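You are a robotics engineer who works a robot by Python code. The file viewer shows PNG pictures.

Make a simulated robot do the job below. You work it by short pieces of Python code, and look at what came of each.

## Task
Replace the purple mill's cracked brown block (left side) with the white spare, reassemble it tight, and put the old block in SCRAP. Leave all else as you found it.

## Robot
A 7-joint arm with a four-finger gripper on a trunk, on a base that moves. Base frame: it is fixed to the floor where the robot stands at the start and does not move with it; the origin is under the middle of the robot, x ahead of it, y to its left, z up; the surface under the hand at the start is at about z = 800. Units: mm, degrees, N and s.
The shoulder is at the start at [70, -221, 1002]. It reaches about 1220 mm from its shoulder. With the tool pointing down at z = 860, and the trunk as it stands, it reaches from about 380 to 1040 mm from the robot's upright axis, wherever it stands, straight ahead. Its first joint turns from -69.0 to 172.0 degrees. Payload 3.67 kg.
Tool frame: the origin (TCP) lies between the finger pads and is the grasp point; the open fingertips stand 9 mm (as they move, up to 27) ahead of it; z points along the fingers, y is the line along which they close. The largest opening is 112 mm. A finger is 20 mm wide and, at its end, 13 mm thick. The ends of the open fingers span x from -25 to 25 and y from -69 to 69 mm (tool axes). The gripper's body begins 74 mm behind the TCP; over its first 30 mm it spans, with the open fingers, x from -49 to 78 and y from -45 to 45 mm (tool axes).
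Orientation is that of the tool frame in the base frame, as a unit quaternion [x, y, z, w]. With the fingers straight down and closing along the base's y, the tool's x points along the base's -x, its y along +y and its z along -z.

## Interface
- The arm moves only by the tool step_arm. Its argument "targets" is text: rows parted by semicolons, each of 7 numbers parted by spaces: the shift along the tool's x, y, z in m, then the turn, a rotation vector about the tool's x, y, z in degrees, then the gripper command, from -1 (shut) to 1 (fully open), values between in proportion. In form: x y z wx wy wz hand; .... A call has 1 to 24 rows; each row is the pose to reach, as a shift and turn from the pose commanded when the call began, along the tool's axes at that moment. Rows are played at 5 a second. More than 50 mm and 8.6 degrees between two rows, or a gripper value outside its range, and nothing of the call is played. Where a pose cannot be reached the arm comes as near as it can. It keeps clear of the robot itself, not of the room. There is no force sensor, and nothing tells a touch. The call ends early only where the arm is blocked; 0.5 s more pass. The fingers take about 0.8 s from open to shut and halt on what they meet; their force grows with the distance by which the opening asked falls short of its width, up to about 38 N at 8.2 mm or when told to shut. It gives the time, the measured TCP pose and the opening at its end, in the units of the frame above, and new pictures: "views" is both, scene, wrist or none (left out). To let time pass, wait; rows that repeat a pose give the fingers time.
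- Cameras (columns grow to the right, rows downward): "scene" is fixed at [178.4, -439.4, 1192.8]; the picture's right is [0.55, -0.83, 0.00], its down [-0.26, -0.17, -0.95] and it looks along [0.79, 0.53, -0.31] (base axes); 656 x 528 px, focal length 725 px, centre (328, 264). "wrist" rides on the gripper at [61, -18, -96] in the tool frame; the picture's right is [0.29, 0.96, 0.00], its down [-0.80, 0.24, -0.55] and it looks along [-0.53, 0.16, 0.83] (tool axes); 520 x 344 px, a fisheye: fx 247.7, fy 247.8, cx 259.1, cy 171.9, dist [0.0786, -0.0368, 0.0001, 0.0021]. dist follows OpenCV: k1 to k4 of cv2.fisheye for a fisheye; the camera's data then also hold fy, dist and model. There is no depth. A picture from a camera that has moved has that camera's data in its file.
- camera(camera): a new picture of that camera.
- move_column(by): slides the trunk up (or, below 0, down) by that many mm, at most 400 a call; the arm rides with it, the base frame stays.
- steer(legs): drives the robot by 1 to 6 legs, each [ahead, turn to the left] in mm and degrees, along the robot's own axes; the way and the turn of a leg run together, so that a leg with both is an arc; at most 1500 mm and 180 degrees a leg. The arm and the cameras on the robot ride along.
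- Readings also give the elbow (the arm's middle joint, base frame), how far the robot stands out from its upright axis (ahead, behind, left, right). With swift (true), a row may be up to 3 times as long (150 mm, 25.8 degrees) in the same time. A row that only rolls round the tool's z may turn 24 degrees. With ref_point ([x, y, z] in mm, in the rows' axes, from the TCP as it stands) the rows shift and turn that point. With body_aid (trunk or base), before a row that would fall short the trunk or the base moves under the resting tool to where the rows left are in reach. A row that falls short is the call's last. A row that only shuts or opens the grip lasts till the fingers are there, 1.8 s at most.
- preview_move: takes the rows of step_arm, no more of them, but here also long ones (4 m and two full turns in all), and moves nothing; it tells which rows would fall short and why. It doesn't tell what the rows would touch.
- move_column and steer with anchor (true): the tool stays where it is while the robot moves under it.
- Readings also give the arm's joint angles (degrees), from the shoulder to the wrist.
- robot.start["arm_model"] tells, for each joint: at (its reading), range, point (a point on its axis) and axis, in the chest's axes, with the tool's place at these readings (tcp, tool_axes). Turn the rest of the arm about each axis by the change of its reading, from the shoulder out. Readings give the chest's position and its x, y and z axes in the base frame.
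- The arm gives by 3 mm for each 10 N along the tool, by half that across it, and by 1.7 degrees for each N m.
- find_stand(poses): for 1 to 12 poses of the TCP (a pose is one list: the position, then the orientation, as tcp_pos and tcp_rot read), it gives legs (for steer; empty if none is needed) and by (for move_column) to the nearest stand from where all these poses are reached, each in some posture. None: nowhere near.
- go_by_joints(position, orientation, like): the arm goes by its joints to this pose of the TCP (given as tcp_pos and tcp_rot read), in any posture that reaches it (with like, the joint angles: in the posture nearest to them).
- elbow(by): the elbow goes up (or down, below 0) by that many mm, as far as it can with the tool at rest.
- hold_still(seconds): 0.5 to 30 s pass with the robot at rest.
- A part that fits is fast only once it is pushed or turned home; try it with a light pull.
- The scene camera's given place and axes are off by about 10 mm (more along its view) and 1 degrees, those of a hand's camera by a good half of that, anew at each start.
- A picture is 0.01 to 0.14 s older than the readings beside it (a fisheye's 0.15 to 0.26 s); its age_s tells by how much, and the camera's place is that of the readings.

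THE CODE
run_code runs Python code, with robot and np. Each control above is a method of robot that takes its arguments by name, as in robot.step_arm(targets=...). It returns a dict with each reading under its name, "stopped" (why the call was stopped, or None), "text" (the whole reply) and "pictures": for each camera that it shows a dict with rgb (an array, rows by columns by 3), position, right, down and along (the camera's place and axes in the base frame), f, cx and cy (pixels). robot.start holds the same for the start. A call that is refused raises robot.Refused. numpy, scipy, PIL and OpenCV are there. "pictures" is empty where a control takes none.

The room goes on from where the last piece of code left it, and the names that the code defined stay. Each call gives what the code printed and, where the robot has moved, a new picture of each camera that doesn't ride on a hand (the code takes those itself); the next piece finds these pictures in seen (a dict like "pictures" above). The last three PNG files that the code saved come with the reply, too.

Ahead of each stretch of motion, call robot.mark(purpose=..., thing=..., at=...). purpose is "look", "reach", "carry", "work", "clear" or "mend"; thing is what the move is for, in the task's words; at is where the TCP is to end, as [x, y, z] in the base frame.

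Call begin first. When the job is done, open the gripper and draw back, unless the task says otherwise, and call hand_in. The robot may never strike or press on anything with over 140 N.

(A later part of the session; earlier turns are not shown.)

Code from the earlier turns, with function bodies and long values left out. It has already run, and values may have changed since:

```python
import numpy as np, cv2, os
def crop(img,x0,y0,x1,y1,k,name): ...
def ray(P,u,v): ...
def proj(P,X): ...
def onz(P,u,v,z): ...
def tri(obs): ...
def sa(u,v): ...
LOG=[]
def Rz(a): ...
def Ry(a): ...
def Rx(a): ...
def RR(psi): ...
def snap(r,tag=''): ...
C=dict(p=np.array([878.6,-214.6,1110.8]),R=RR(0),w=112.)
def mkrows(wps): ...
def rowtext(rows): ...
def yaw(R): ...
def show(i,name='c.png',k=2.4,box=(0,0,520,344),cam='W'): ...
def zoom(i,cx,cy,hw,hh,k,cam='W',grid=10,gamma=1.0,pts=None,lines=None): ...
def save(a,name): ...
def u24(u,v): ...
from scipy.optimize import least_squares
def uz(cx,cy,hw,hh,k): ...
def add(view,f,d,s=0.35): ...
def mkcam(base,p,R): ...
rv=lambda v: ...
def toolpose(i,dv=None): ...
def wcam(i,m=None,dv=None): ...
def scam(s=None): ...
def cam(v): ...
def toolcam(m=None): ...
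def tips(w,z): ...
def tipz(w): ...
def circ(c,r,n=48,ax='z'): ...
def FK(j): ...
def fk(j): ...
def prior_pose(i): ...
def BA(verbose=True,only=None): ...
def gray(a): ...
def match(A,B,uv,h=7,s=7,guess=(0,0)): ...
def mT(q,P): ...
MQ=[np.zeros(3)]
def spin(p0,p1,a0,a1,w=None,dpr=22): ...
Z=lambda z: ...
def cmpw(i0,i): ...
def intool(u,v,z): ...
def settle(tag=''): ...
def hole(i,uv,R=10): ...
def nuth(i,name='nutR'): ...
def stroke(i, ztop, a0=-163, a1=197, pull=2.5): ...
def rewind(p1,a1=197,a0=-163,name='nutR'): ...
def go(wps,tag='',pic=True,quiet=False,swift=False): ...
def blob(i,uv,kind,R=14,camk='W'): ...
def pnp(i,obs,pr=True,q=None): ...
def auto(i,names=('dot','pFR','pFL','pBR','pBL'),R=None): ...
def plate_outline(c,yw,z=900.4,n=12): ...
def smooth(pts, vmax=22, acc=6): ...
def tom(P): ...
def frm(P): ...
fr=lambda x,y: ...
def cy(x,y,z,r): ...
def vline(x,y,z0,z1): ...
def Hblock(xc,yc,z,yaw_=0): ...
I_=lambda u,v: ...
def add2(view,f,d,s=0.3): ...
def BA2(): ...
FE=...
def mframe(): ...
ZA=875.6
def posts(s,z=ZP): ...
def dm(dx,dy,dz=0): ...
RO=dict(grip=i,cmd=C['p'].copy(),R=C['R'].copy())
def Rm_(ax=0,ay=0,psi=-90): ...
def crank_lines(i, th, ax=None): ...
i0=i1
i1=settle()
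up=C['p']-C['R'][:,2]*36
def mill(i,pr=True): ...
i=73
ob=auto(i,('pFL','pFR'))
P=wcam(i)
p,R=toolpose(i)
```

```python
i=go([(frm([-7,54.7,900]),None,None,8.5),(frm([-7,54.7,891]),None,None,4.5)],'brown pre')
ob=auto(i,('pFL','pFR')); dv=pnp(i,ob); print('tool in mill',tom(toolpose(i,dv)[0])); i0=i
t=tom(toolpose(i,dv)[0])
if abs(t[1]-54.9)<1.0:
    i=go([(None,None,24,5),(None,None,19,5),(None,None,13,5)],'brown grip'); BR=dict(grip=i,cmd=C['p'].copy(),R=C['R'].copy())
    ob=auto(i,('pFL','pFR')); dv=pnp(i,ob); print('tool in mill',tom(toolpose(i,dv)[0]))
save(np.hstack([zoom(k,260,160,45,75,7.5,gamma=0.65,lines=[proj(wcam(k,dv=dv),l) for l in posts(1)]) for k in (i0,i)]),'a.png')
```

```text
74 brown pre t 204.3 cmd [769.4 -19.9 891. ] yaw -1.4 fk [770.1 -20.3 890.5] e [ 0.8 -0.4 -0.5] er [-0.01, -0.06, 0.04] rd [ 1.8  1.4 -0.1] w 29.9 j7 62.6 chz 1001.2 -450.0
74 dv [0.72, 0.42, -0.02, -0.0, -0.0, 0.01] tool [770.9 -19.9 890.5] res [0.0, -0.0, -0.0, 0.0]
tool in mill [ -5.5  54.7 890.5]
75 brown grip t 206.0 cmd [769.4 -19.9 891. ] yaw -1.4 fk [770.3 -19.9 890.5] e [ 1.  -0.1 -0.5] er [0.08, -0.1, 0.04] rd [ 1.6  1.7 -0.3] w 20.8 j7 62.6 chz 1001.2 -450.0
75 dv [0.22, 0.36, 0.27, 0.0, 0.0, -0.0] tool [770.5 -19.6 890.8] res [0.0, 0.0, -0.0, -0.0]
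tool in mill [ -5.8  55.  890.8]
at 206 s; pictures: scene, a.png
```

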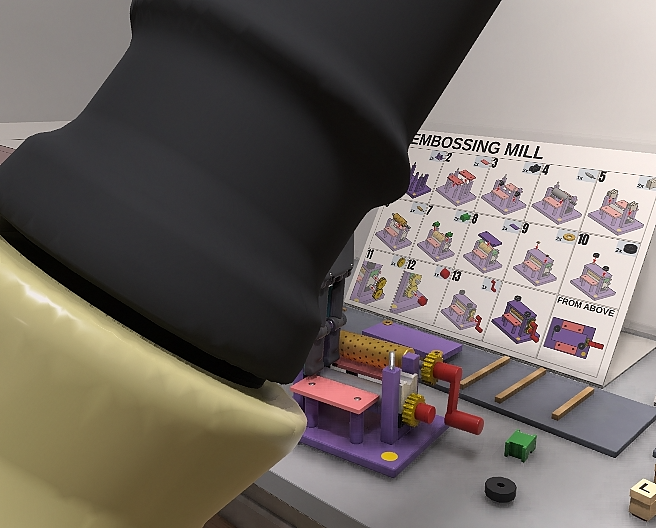

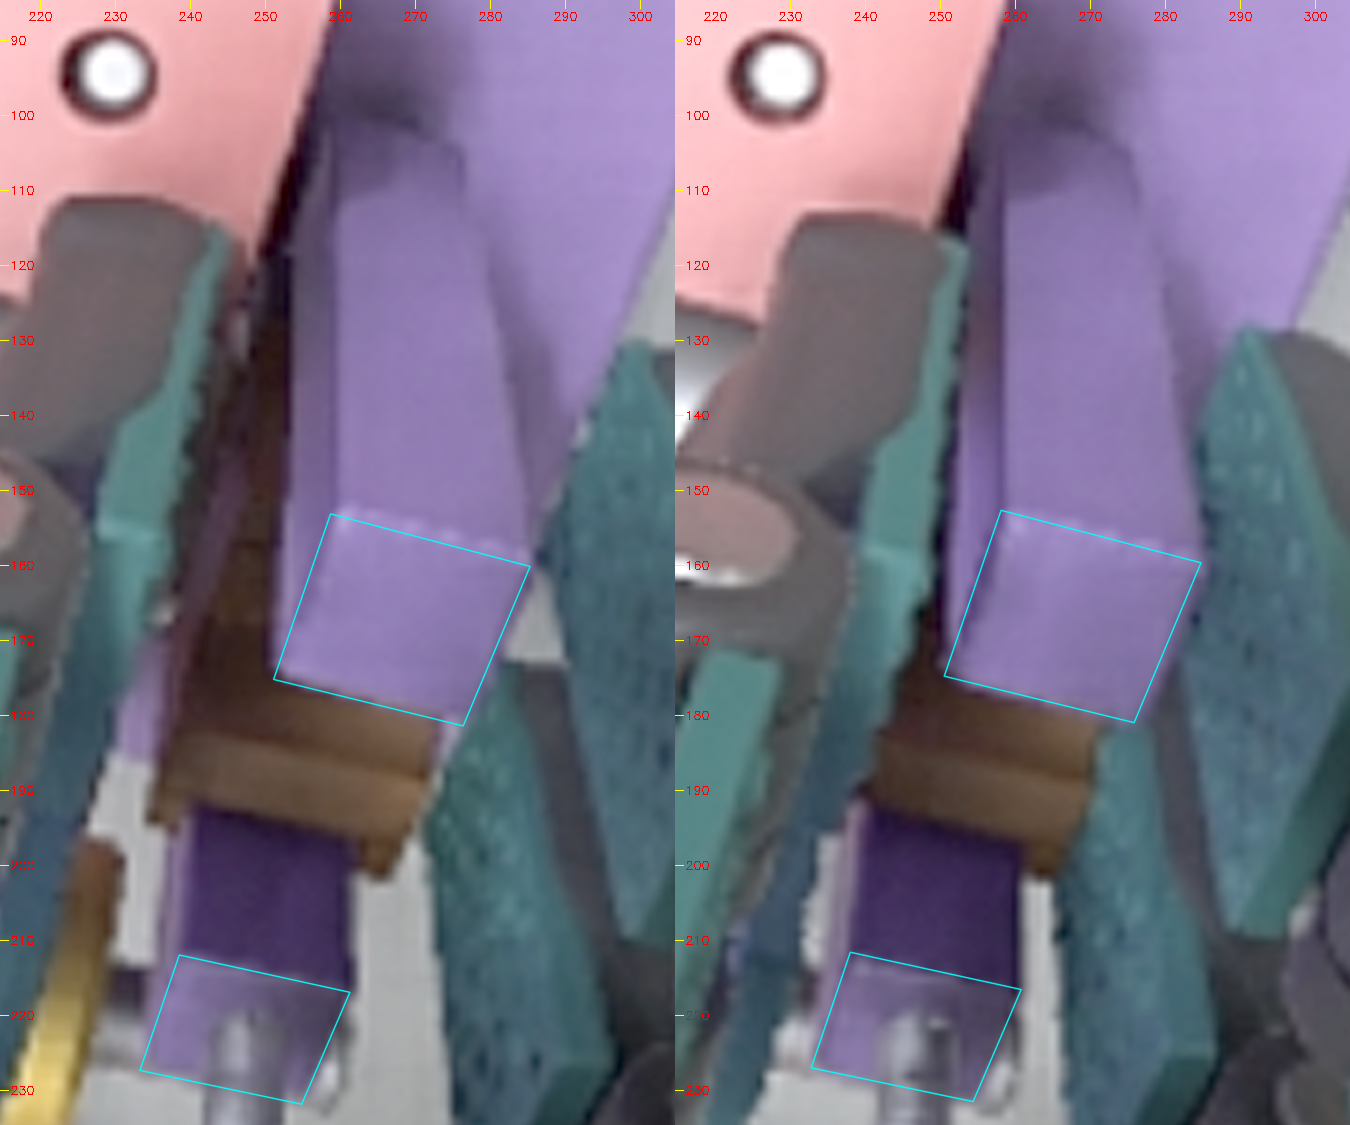

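```python
robot.mark(purpose='carry',thing="the cracked brown block",at=list(C['p']+Z(50)))
i=go([(C['p']+Z(4),None,None,2),(C['p']+Z(50),None,None,4.6)],'brown up'); BR['up']=i; BR['upcmd']=C['p'].copy(); mill(i)
ob=auto(i,('pFL','pFR')); dv=pnp(i,ob); print('tool in mill',tom(toolpose(i,dv)[0])); BR['updv']=dv
save(zoom(i,260,150,55,65,10,gamma=0.6,lines=[proj(wcam(i,dv=dv),l) for l in posts(1)]),'a.png'); show(i,'b.png',2)
```

```text
76 brown up t 209.4 cmd [769.4 -19.9 941. ] yaw -1.4 fk [770.  -20.2 940.2] e [ 0.6 -0.3 -0.8] er [0.08, -0.05, -0.05] rd [ 0.5 -0.   0.7] w 20.8 j7 60.6 chz 1001.1 -450.0
mill [2.17, -2.27, -0.8] n 6 rms 0.79 not taken median shift px [-0.03, -0.03]
76 dv [0.35, 0.58, 0.55, -0.01, -0.0, 0.03] tool [770.3 -19.6 940.8] res [0.1, -0.1, -0.0, 0.1]
tool in mill [ -6.1  55.  940.8]
at 209 s; pictures: scene, a.png, b.png
```

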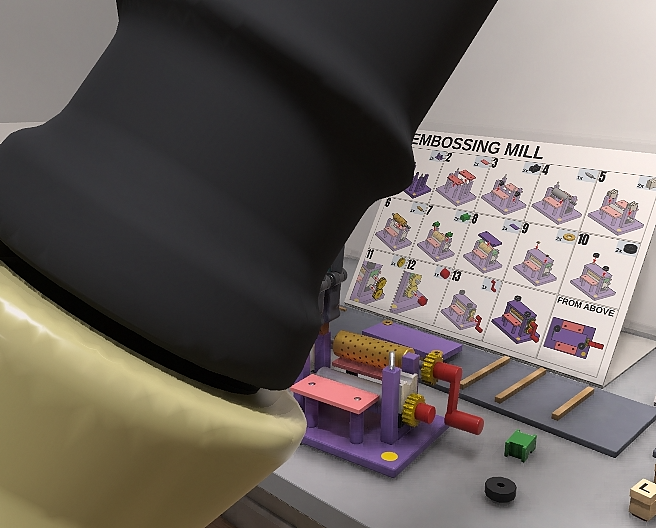

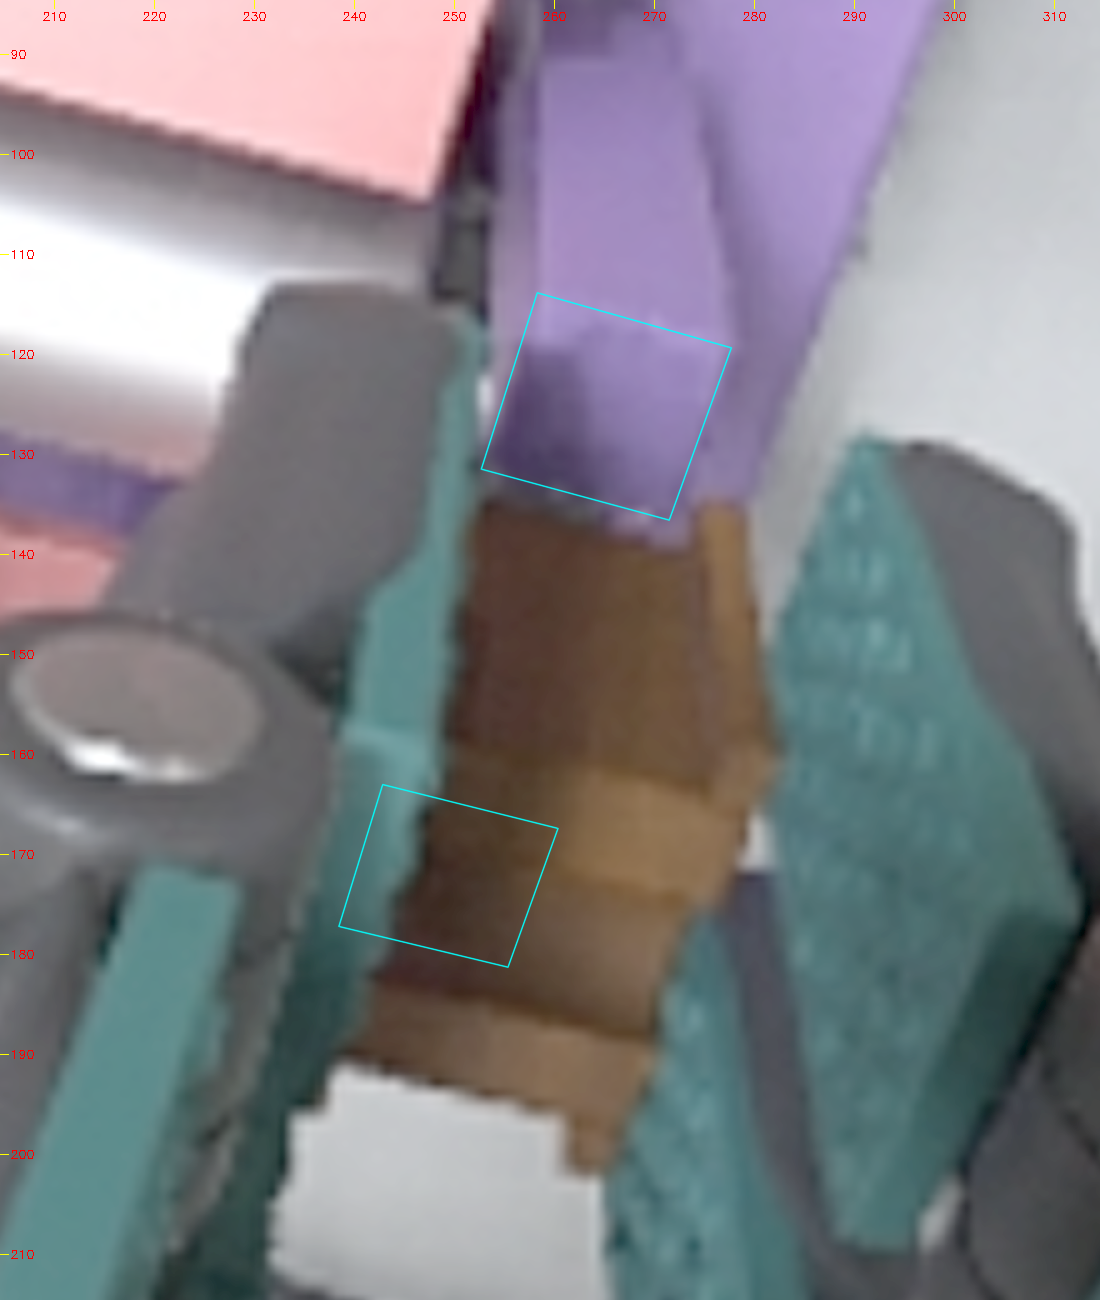

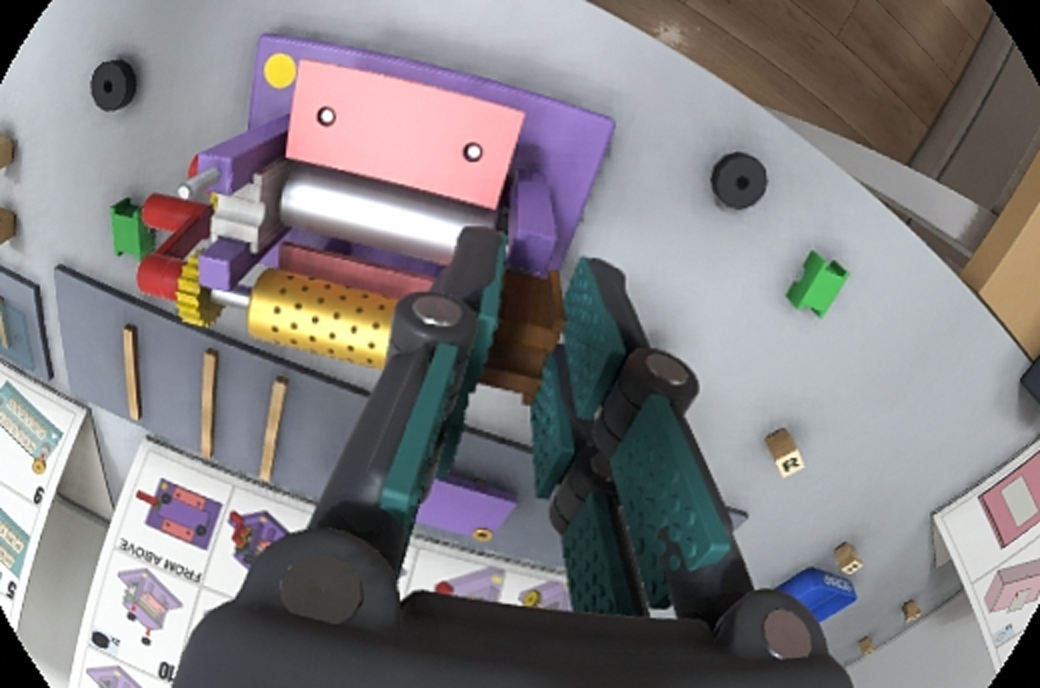

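```python
f=uz(360,90,45,45,12); P=wcam(42); f2=uz(415,60,50,40,12); Sc=scam()
c42=[(316,332),(532,198),(702,524),(492,654)]
c2=[(697,238),(843,292),(765,572),(618,522)]
for a,b in zip(c42,c2): print(tri([(P,*f(*a)),(wcam(2),*f2(*b))]))
cs=np.array([onz(P,*f(*a),831) for a in c42]); print(cs,cs.mean(0))
d=cs[2]+cs[3]-cs[0]-cs[1]; print('long axis',np.degrees(np.arctan2(d[1],d[0])),np.linalg.norm(d)/2,np.linalg.norm(cs[1]-cs[0]))
print('F',[onz(P,*f(*a),827) for a in [(635,832),(880,748),(908,918),(675,998)]], tri([(P,*f(775,870)),(wcam(2),*f2(612,838))]))
print('R',tri([(Sc,221,319.5),(wcam(2),*u24(1190,147))]))
P=wcam(76,dv=BR['updv'])
save(zoom(76,410,290,40,30,14,gamma=0.8),'a.png'); save(zoom(60,217,268,45,30,14,'S',gamma=0.7) if False else zoom(0,217,268,45,30,14,'S',gamma=0.7),'b.png')
```

```text
(array([825.9,  70.1, 828.7]), [0.2, 0.2])
(array([836.1,  87.8, 829.8]), [0.5, 0.5])
(array([864.2,  71.2, 829.9]), [0.1, 0.1])
(array([853.5,  53.1, 829.4]), [0.2, 0.2])
[[825.2  70.3 831. ]
 [836.1  87.8 831. ]
 [863.5  71.2 831. ]
 [852.5  53.2 831. ]] [844.3  70.6 831. ]
long axis -31.57634490827816 32.09160417085143 20.6683292301095
F [array([875.4,  44.5, 827. ]), array([892.7,  61.6, 827. ]), array([905.1,  49.3, 827. ]), array([888.1,  32.6, 827. ])] (array([890.3,  47.4, 827.2]), [0.4, 0.4])
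R (array([888.2, 212.8, 824. ]), [0.7, 0.7])
at 209 s; pictures: a.png, b.png
```

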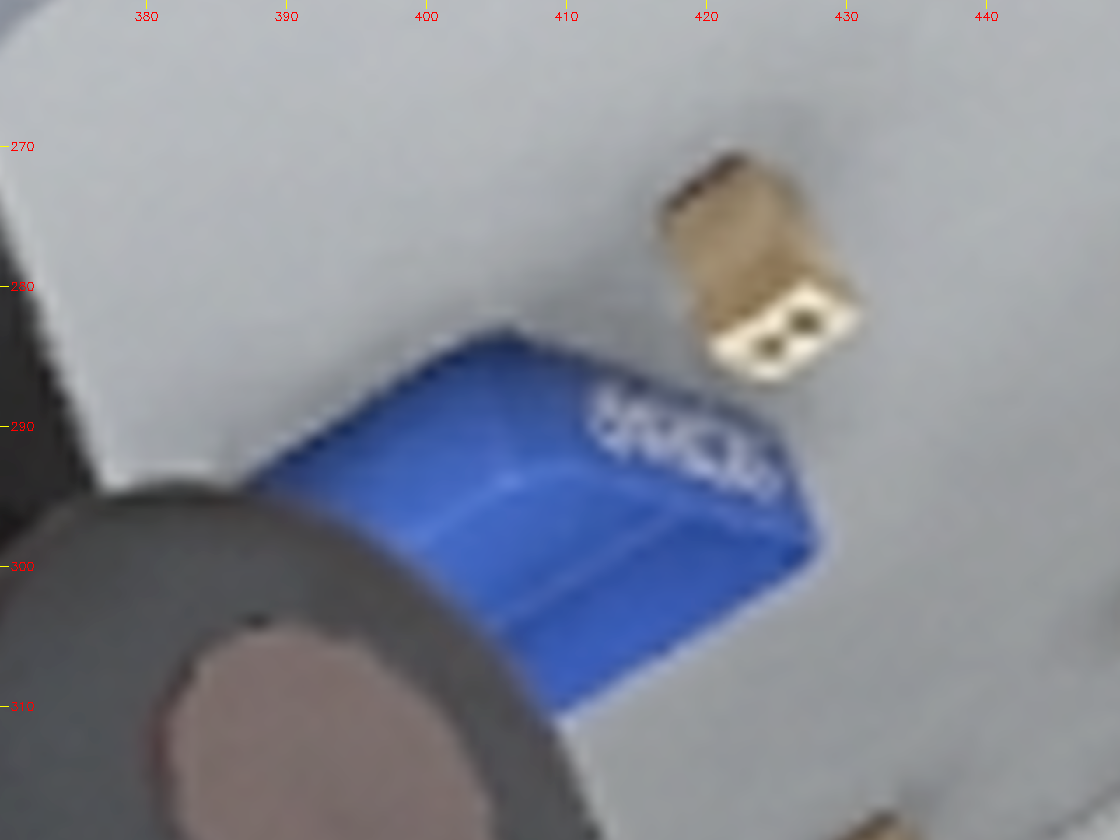

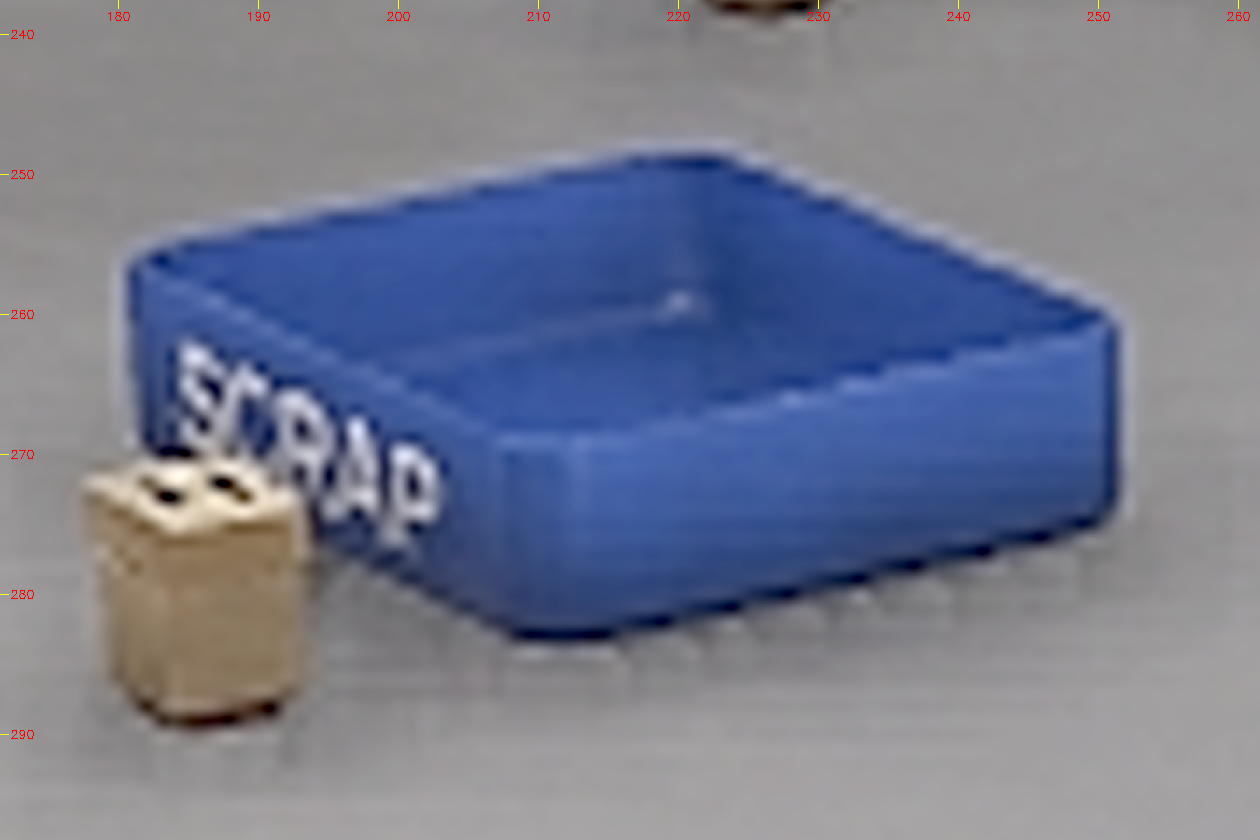

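```python
robot.mark(purpose='carry',thing="the cracked brown block",at=[848,155,845])
y0=yaw(C['R'])
i=go([(C['p']+Z(20),None,None,7)]+[],'clear stud',pic=False,quiet=True) if False else None
i=go(smooth([([769.4,-19.9,985],y0),([820,100,975],-20),([848,155,920],-31.6),([848,155,852],-31.6)],vmax=32,acc=8)+[([848,155,844.5],None,None,2.5)],'brown down')
i0=i
robot.mark(purpose='clear',thing="the cracked brown block",at=[848,155,890])
i=go([(None,None,22,5),(None,None,32,5)],'brown left'); BR['rest']=i; BR['rest_cmd']=C['p'].copy(); BR['rest_R']=C['R'].copy()
save(np.hstack([zoom(k,260,165,38,55,6,gamma=0.6) for k in (76,i0,i)]),'a.png'); show(i,'b.png',2)
```

```text
77 brown down t 213.5 cmd [848.  155.  844.5] yaw -31.6 fk [848.3 154.  844.2] e [ 0.3 -1.  -0.3] er [-0.03, 0.0, -0.11] rd [ 0.2 -0.1  0.8] w 20.8 j7 87.0 chz 1001.3 -450.0
78 brown left t 214.8 cmd [848.  155.  844.5] yaw -31.6 fk [848.3 154.  844.2] e [ 0.3 -1.  -0.3] er [-0.03, 0.0, -0.11] rd [ 0.4 -0.2  0.6] w 31.6 j7 87.0 chz 1001.3 -450.0
at 215 s; pictures: scene, a.png, b.png
```

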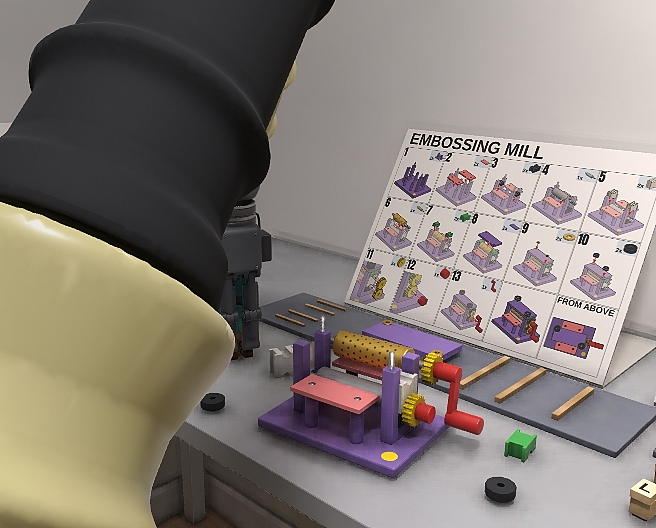

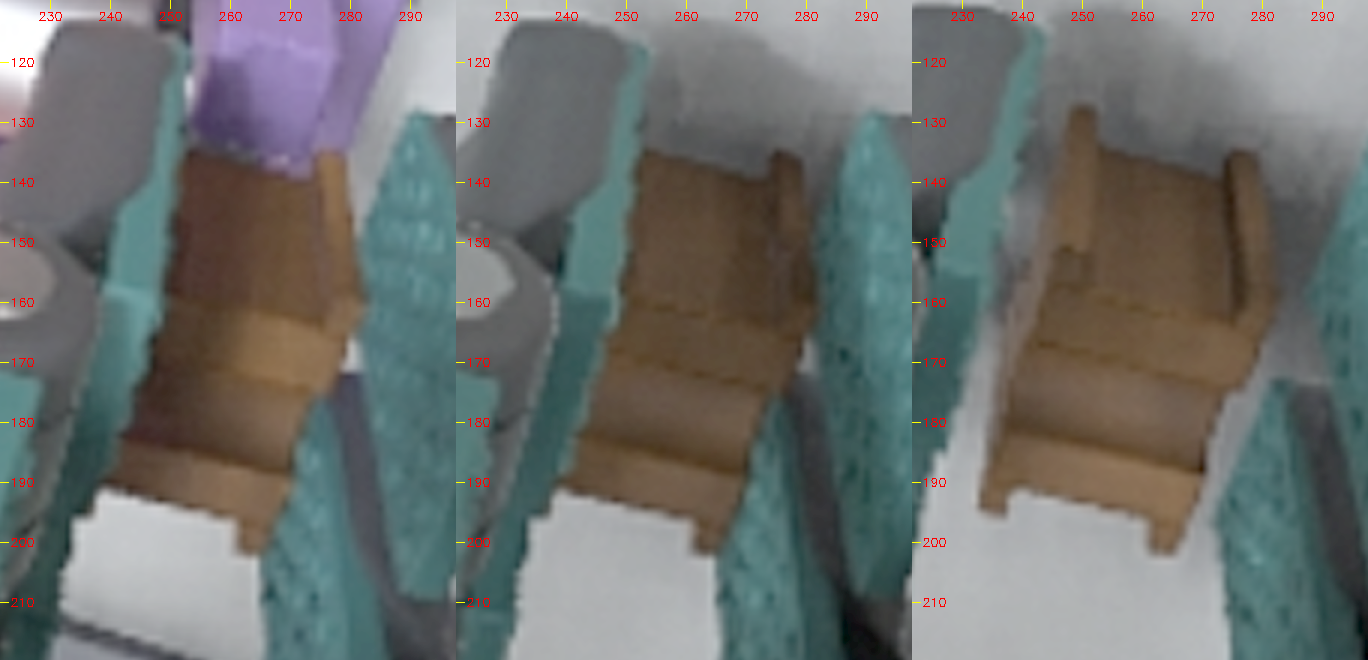

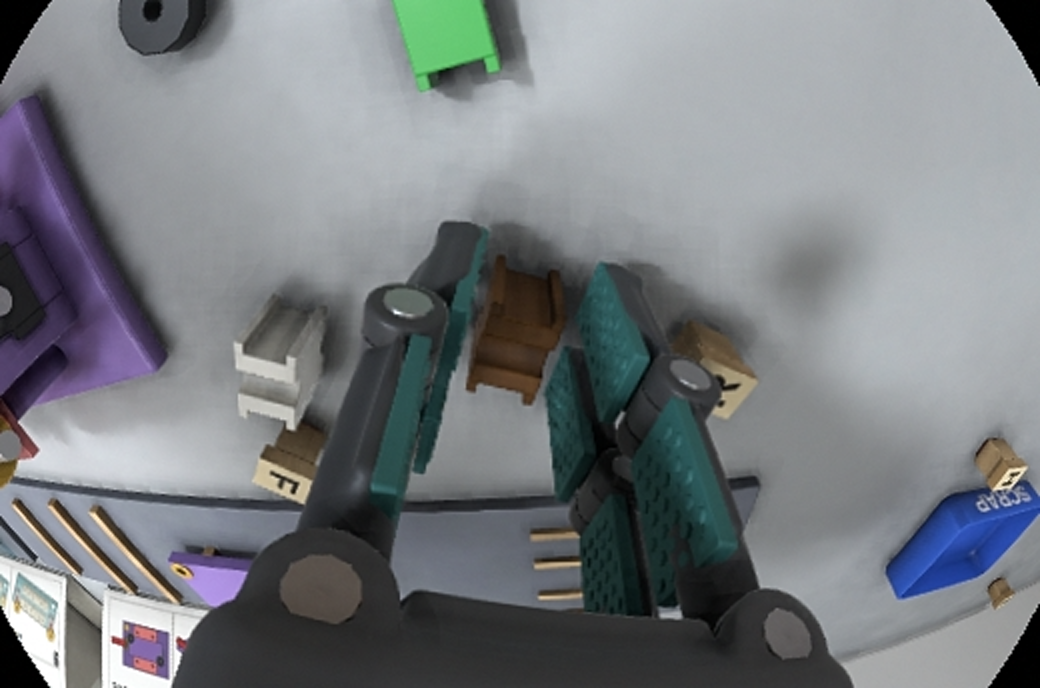

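```python
robot.mark(purpose='reach',thing="the white spare block",at=[839.7,73.7,844.5])
i=go([([848,155,866],None,None,11),([846,140,876],None,None,14),([841,88,876],None,None,26),([839.4,74,867],None,None,14),([839.4,74,844.5],None,None,7.5)],'spare pre')
def tblock(x,y,z,a=0): return Hblock(x,y,z,a)
T=toolcam()
def ov(k,x=-6,y=0,z=15.0,a=0): return zoom(k,260,165,38,50,9,gamma=0.8,lines=[proj(T,tblock(x,y,z,a)),proj(T,tblock(x,y,z+30.7,a)[[0,1,2,3,4,5,6]][1:])])
save(np.hstack([ov(78),ov(i)]),'a.png')
```

```text
79 spare pre t 218.2 cmd [839.4  74.  844.5] yaw -31.6 fk [840.3  74.3 843.3] e [ 0.9  0.3 -1.2] er [-0.04, 0.08, -0.09] rd [1.5 1.1 1.5] w 31.6 j7 85.3 chz 1001.5 -450.0
at 218 s; pictures: scene, a.png
```

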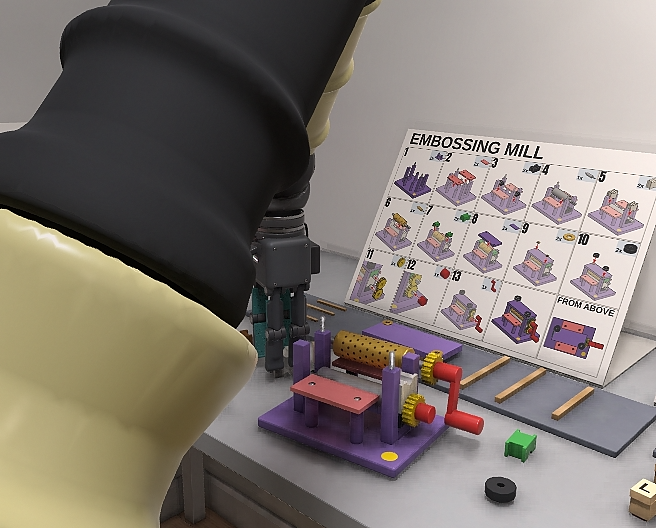

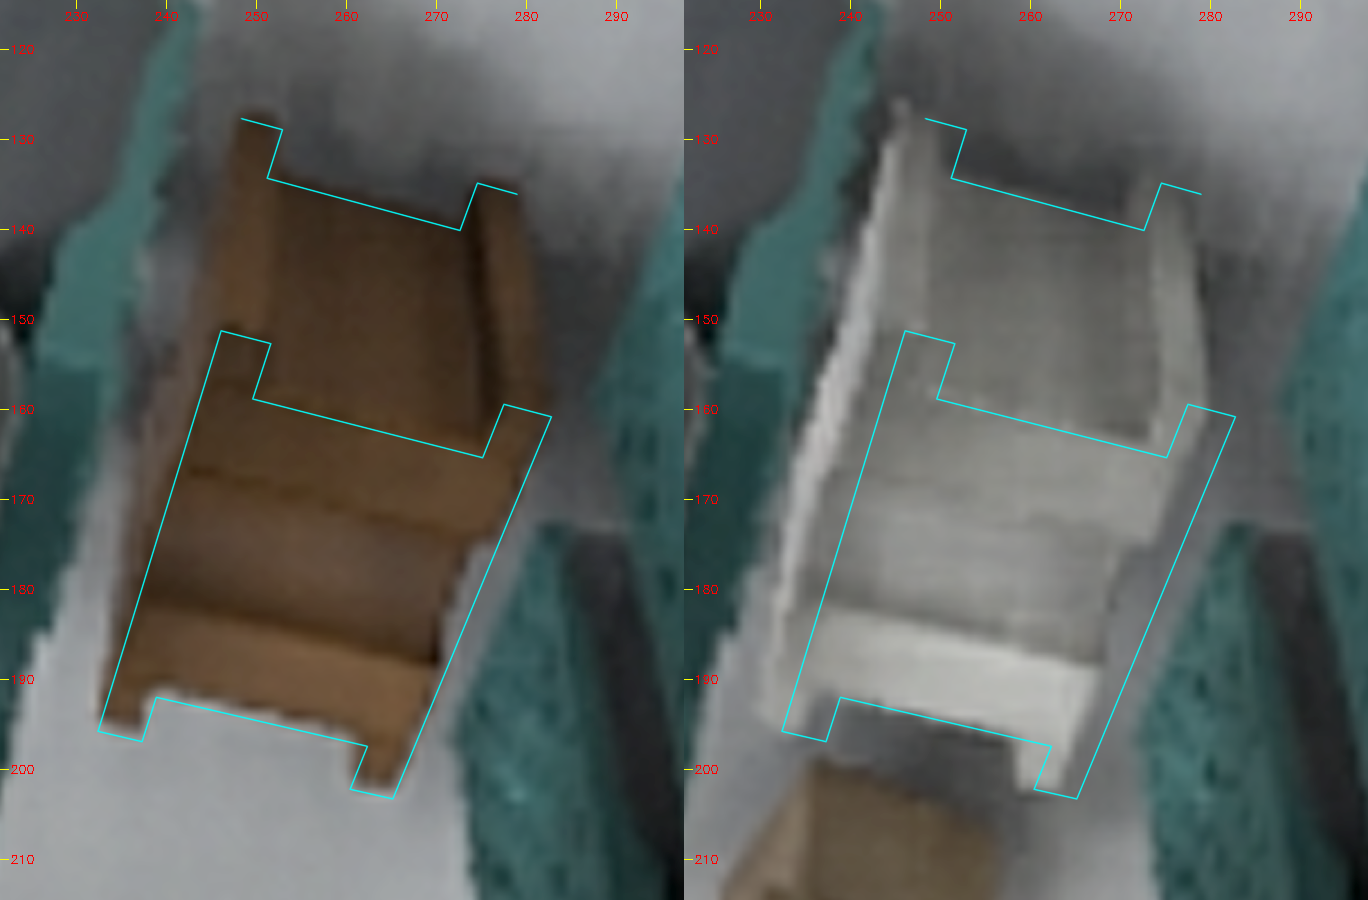

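```python
i=go([(C['p']+C['R']@np.array([0,-1.5,-0.6]),None,25,5),(None,None,19,5),(None,None,13,5)],'spare grip'); i0=i
robot.mark(purpose='carry',thing="the white spare block",at=list(frm([-6,54.9,891])))
u=BR['upcmd']; y0=yaw(BR['R'])
i=go(smooth([([C['p'][0],C['p'][1],935],-31.6),([815,45,978],-18),([u[0],u[1],980],y0),([u[0],u[1],968],y0)],vmax=28,acc=7),'spare above')
ob=auto(i,('pFL','pFR')); dv=pnp(i,ob); print('tool in mill',tom(toolpose(i,dv)[0]),'yaw',yaw(toolpose(i)[1])-mframe()[1])
save(np.hstack([zoom(k,260,160,25,50,9,gamma=g,lines=[proj(T,tblock(-6,0,15)),proj(T,tblock(-6,0,45.7)[1:7])]) for k,g in ((76,0.6),(i0,1),(i,1))]),'a.png')
save(zoom(i,260,150,55,65,9,gamma=0.9,lines=[proj(wcam(i,dv=dv),l) for l in posts(1)]),'b.png')
```

```text
80 spare grip t 219.8 cmd [838.6  72.7 845.1] yaw -31.6 fk [839.4  73.1 845.1] e [ 0.8  0.4 -0. ] er [0.07, 0.09, -0.11] rd [1.5 0.4 0.2] w 20.8 j7 85.2 chz 1001.5 -450.0
81 spare above t 223.2 cmd [769.4 -19.9 968. ] yaw -1.4 fk [769.8 -20.3 968.5] e [ 0.5 -0.4  0.5] er [0.32, -0.1, 0.12] rd [0.9 0.6 0.2] w 20.8 j7 59.1 chz 1001.4 -450.0
81 dv [0.27, 0.35, -0.55, -0.0, -0.0, 0.03] tool [770.1 -19.9 968. ] res [0.0, -0.1, -0.0, 0.1]
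tool in mill [ -6.3  54.6 968. ] yaw 0.12359670849729687
at 223 s; pictures: scene, a.png, b.png
```

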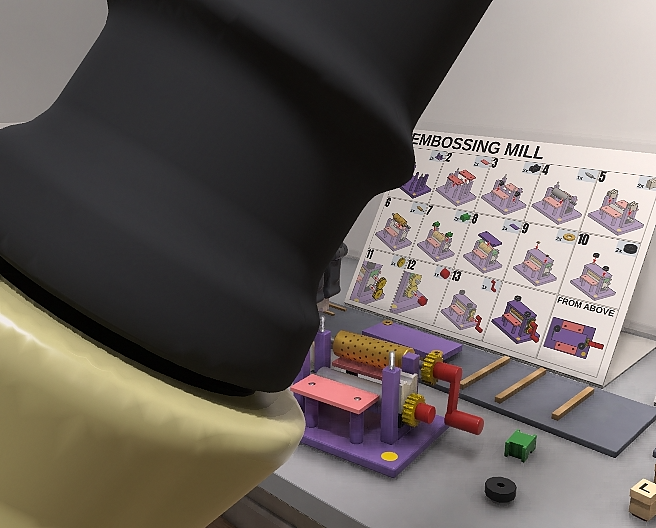

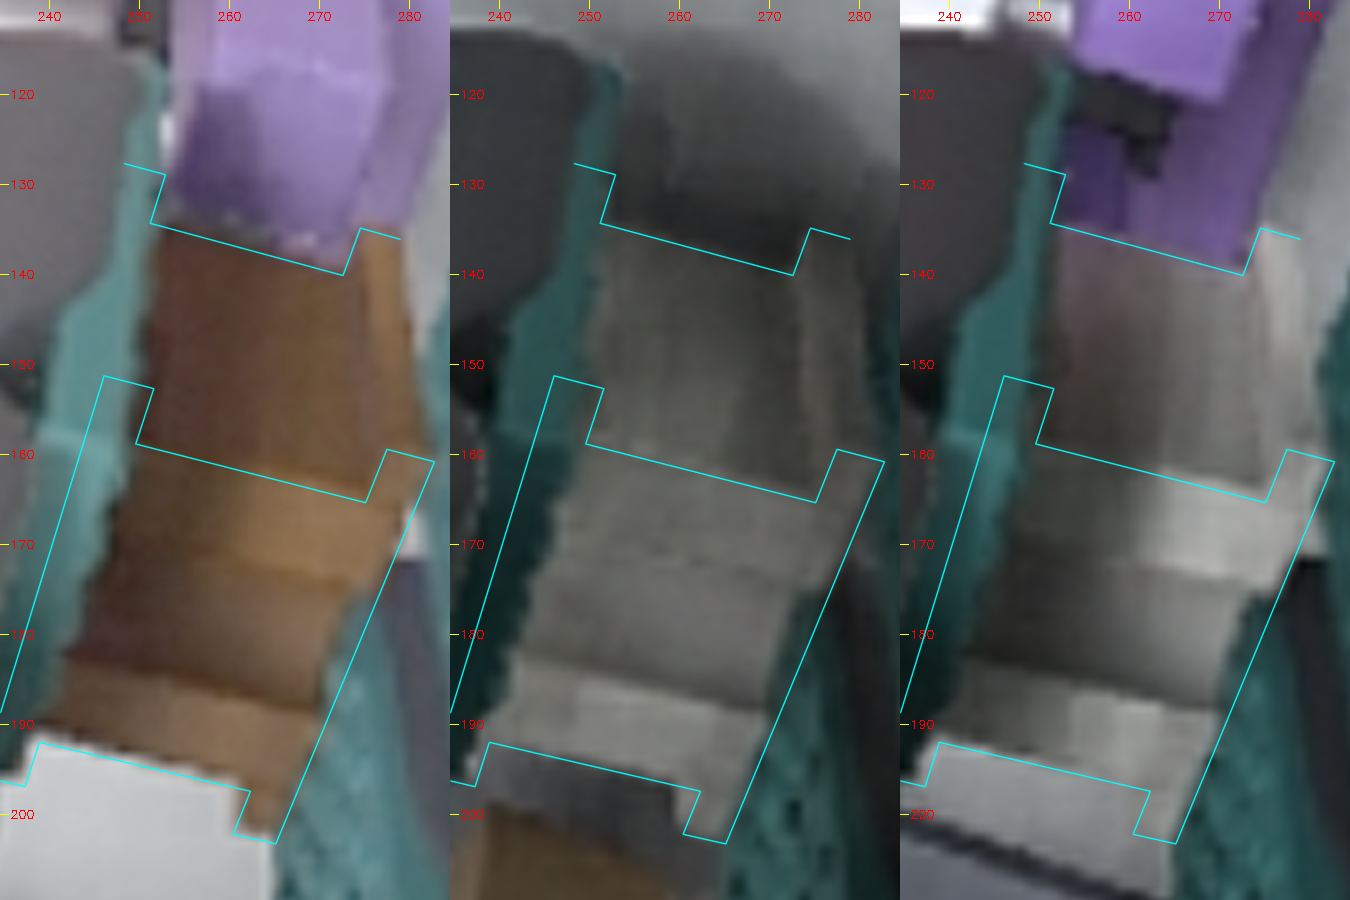

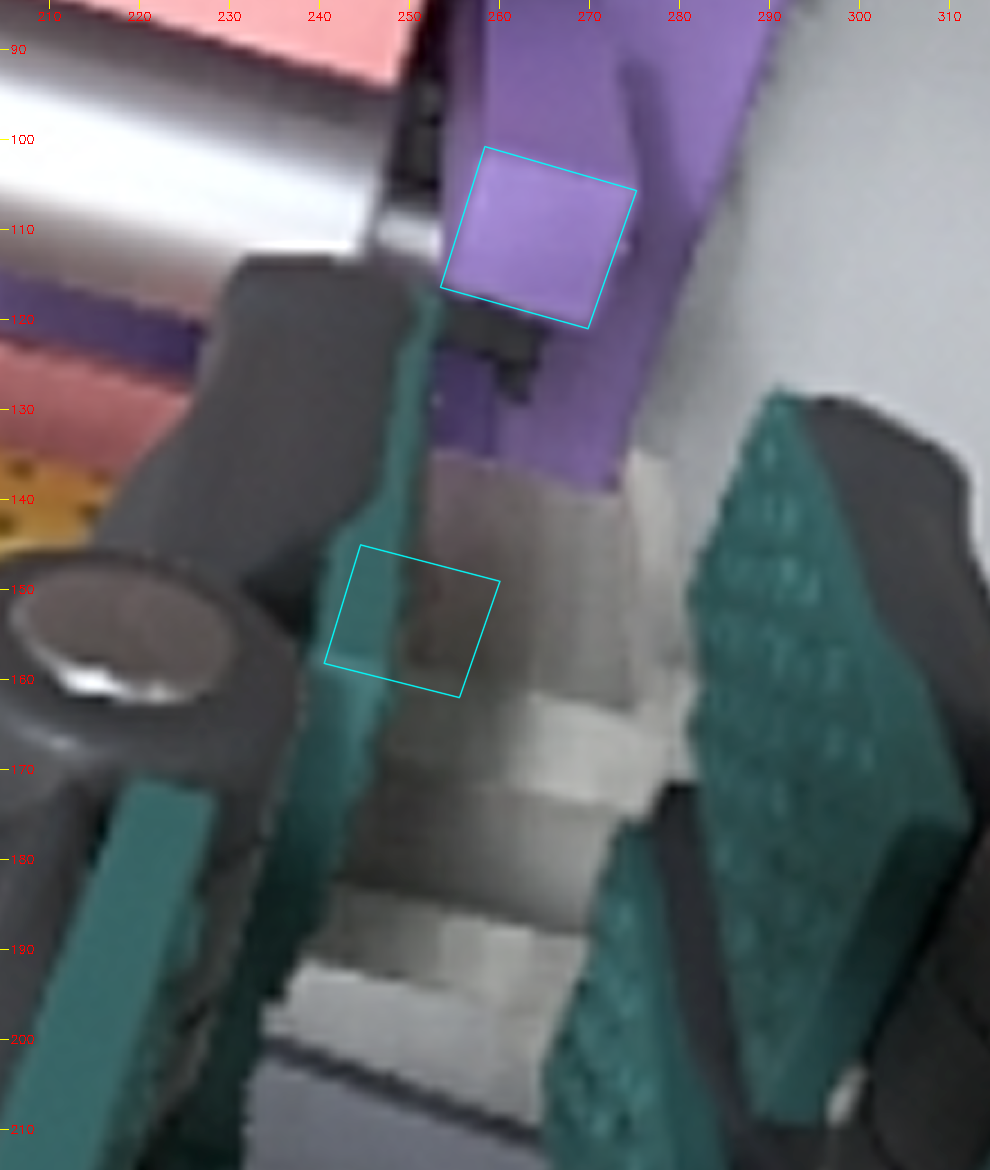

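```python
i=go([(u+np.array([0.2,0.3,7]),None,None,7),(u+np.array([0.2,0.3,-0.5]),None,None,3.8)],'spare mouth')
ob=auto(i,('pFL','pFR')); dv=pnp(i,ob); print('tool in mill',tom(toolpose(i,dv)[0]),'yaw',yaw(toolpose(i)[1])-mframe()[1])
save(np.hstack([zoom(k,262,135,33,40,10,gamma=g) for k,g in ((76,0.7),(i,1))]),'a.png')
```

```text
82 spare mouth t 225.1 cmd [769.6 -19.6 940.5] yaw -1.4 fk [769.7 -19.9 939.4] e [ 0.2 -0.3 -1.1] er [0.28, -0.08, 0.19] rd [ 2.3  0.7 -1.3] w 20.8 j7 60.2 chz 1003.6 -450.0
82 dv [0.17, 0.09, 0.3, -0.0, -0.0, 0.01] tool [769.9 -19.8 939.7] res [0.0, -0.0, -0.0, 0.0]
tool in mill [ -6.5  54.8 939.7] yaw 0.18850626319893182
at 225 s; pictures: scene, a.png
```

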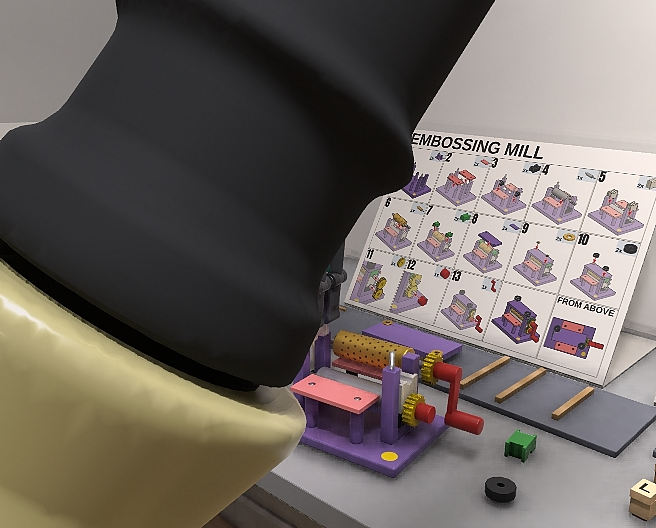

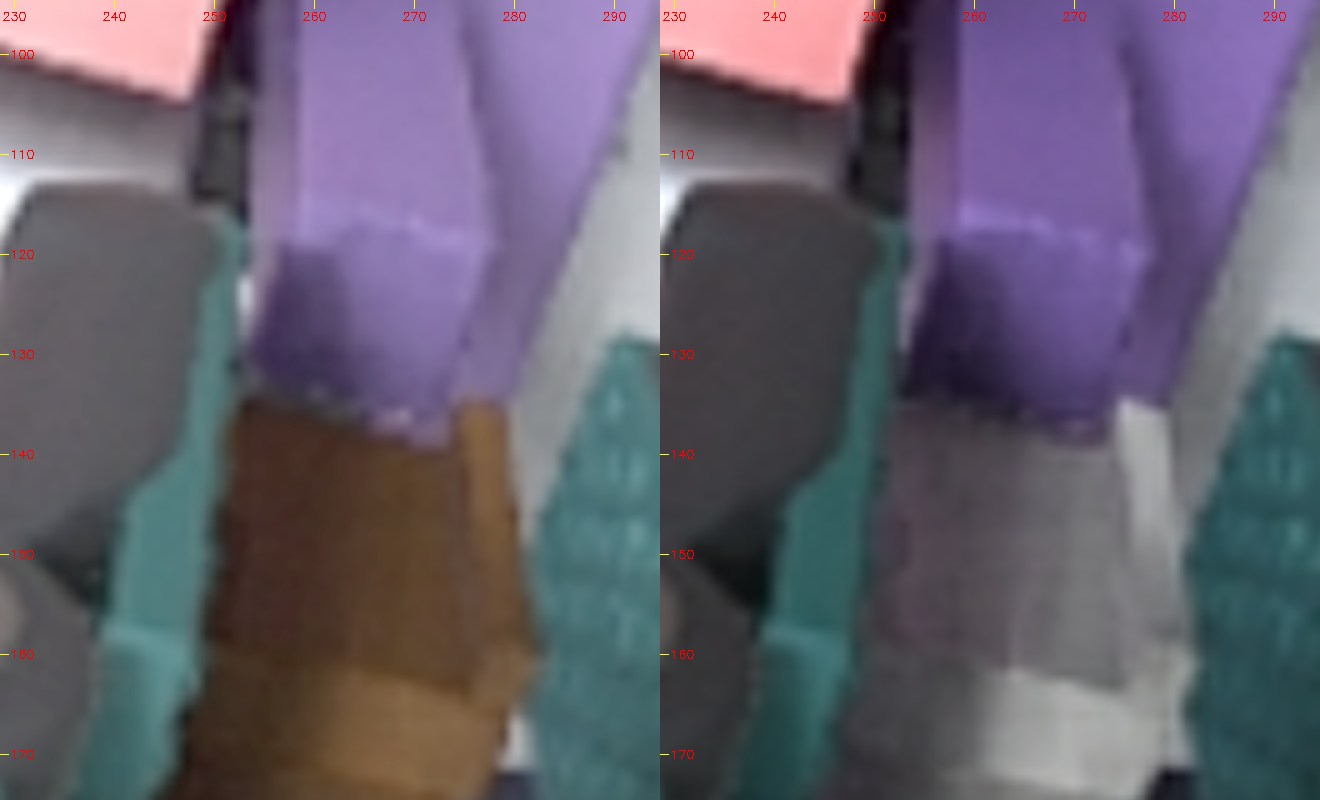

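```python
i=go([(C['p']+np.array([0.35,0,-7]),None,None,1.8)],'spare in')
ob=auto(i,('pFL','pFR')); dv=pnp(i,ob); t=tom(toolpose(i,dv)[0]); print('tool in mill',t); i0=i
if abs(t[2]-C['p'][2])<1.5:
    i=go([(np.r_[C['p'][:2],897],None,None,4.6),(np.r_[C['p'][:2],890],None,None,1.8)],'spare home')
    ob=auto(i,('pFL','pFR')); dv=pnp(i,ob); print('tool in mill',tom(toolpose(i,dv)[0])); mill(i)
save(np.hstack([zoom(k,260,165,28,65,8,gamma=g) for k,g in ((i0,1),(i,1),(75,0.7))]),'a.png')
```

```text
83 spare in t 226.6 cmd [769.9 -19.6 933.5] yaw -1.4 fk [770.2 -19.2 933.5] e [0.3 0.4 0. ] er [0.18, -0.07, 0.13] rd [0.2 0.3 0.8] w 20.8 j7 60.4 chz 1003.6 -450.0
83 dv [0.15, 0.12, 0.3, 0.0, -0.0, -0.0] tool [770.3 -19.  933.8] res [0.0, 0.0, -0.0, -0.0]
tool in mill [ -6.   55.5 933.8]
84 spare home t 229.6 cmd [769.9 -19.6 890. ] yaw -1.4 fk [770.8 -19.7 889.9] e [ 0.8 -0.2 -0.1] er [0.06, -0.01, 0.12] rd [1.5 0.4 1.7] w 20.8 j7 62.0 chz 1003.4 -450.0
84 dv [0.23, 0.76, 0.75, -0.0, 0.0, 0.01] tool [771.  -19.  890.6] res [0.0, -0.0, -0.0, 0.0]
tool in mill [ -5.4  55.6 890.6]
mill [2.06, -2.13, -0.65] n 6 rms 0.21 not taken median shift px [-0.09, -0.08]
at 230 s; pictures: scene, a.png
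```

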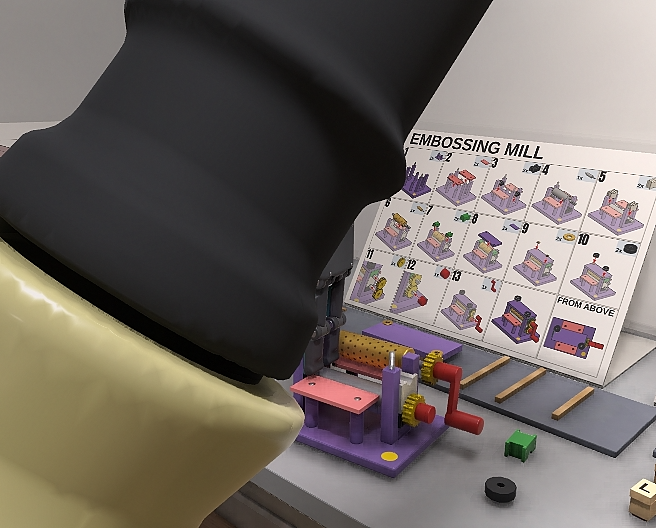

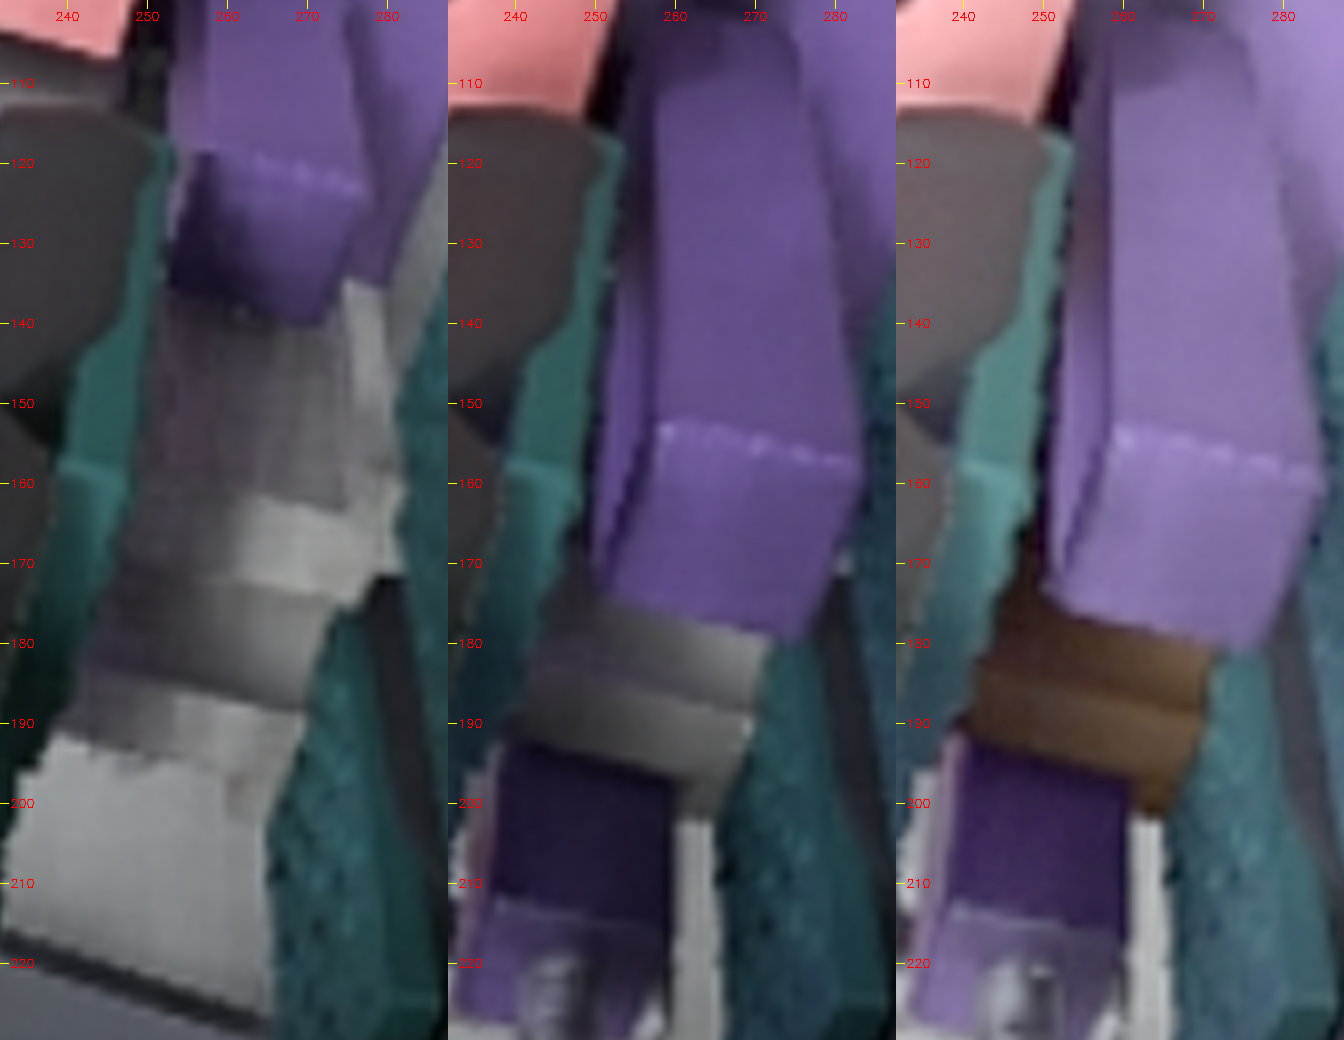

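```python
robot.mark(purpose='clear',thing="the white spare block",at=list(frm([-6,54.9,950])))
i=go([(C['p']+dm(-0.4,-0.7,-0.8),None,None,2),(None,None,22,5),(None,None,30,5)],'spare left'); i0=i
robot.mark(purpose='reach',thing="the purple mill's upper roller",at=list(frm([40.5,-15,895])))
ex=np.array([-1.0,0.4,0])
i=go([(np.r_[C['p'][:2],955],None,None,13),(frm([20,15,960])+ex,Rm_(0,1.5,-50),40,20,12),(frm([43,-15.2,945])+ex,Rm_(0,3.8,-90),44,20,12),(frm([41.7,-15.2,915])+ex,None,None,10),(frm([40.4,-15.2,894.9])+ex,None,None,6)],'roller pre2',swift=True); mill(i)
p,R=toolpose(i); print('grip axis in mill',tom(p+R@np.array([0,0,20.3])))
save(np.hstack([zoom(k,265,130,80,125,4,gamma=0.7) for k in (61,i)]),'a.png')
save(np.hstack([zoom(k,390,380,100,60,3.5,'S',gamma=0.7) for k in (62,i)]),'b.png')
save(np.hstack([zoom(k,260,165,38,65,8,gamma=g) for k,g in ((i0,1),(74,0.7))]),'c.png')
```

```text
85 spare left t 231.0 cmd [769.5 -20.2 889.2] yaw -1.4 fk [770.1 -20.8 888. ] e [ 0.6 -0.6 -1.2] er [0.09, -0.02, 0.13] rd [1.3 0.2 0.4] w 30.2 j7 62.0 chz 1003.4 -450.0
86 roller pre2 t 236.6 cmd [814.  -90.5 894.9] yaw -91.4 fk [814.6 -89.5 894.4] e [ 0.6  1.  -0.5] er [0.16, 0.11, 0.09] rd [ 1.2  2.2 -0.9] w 43.9 j7 119.5 chz 1000.6 -450.0
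mill [1.49, -1.83, -0.21] n 7 rms 0.42 not taken median shift px [-0.03, 0.01]
grip axis in mill [ 38.6 -13.8 874.1]
at 237 s; pictures: scene, a.png, b.png, c.png
```

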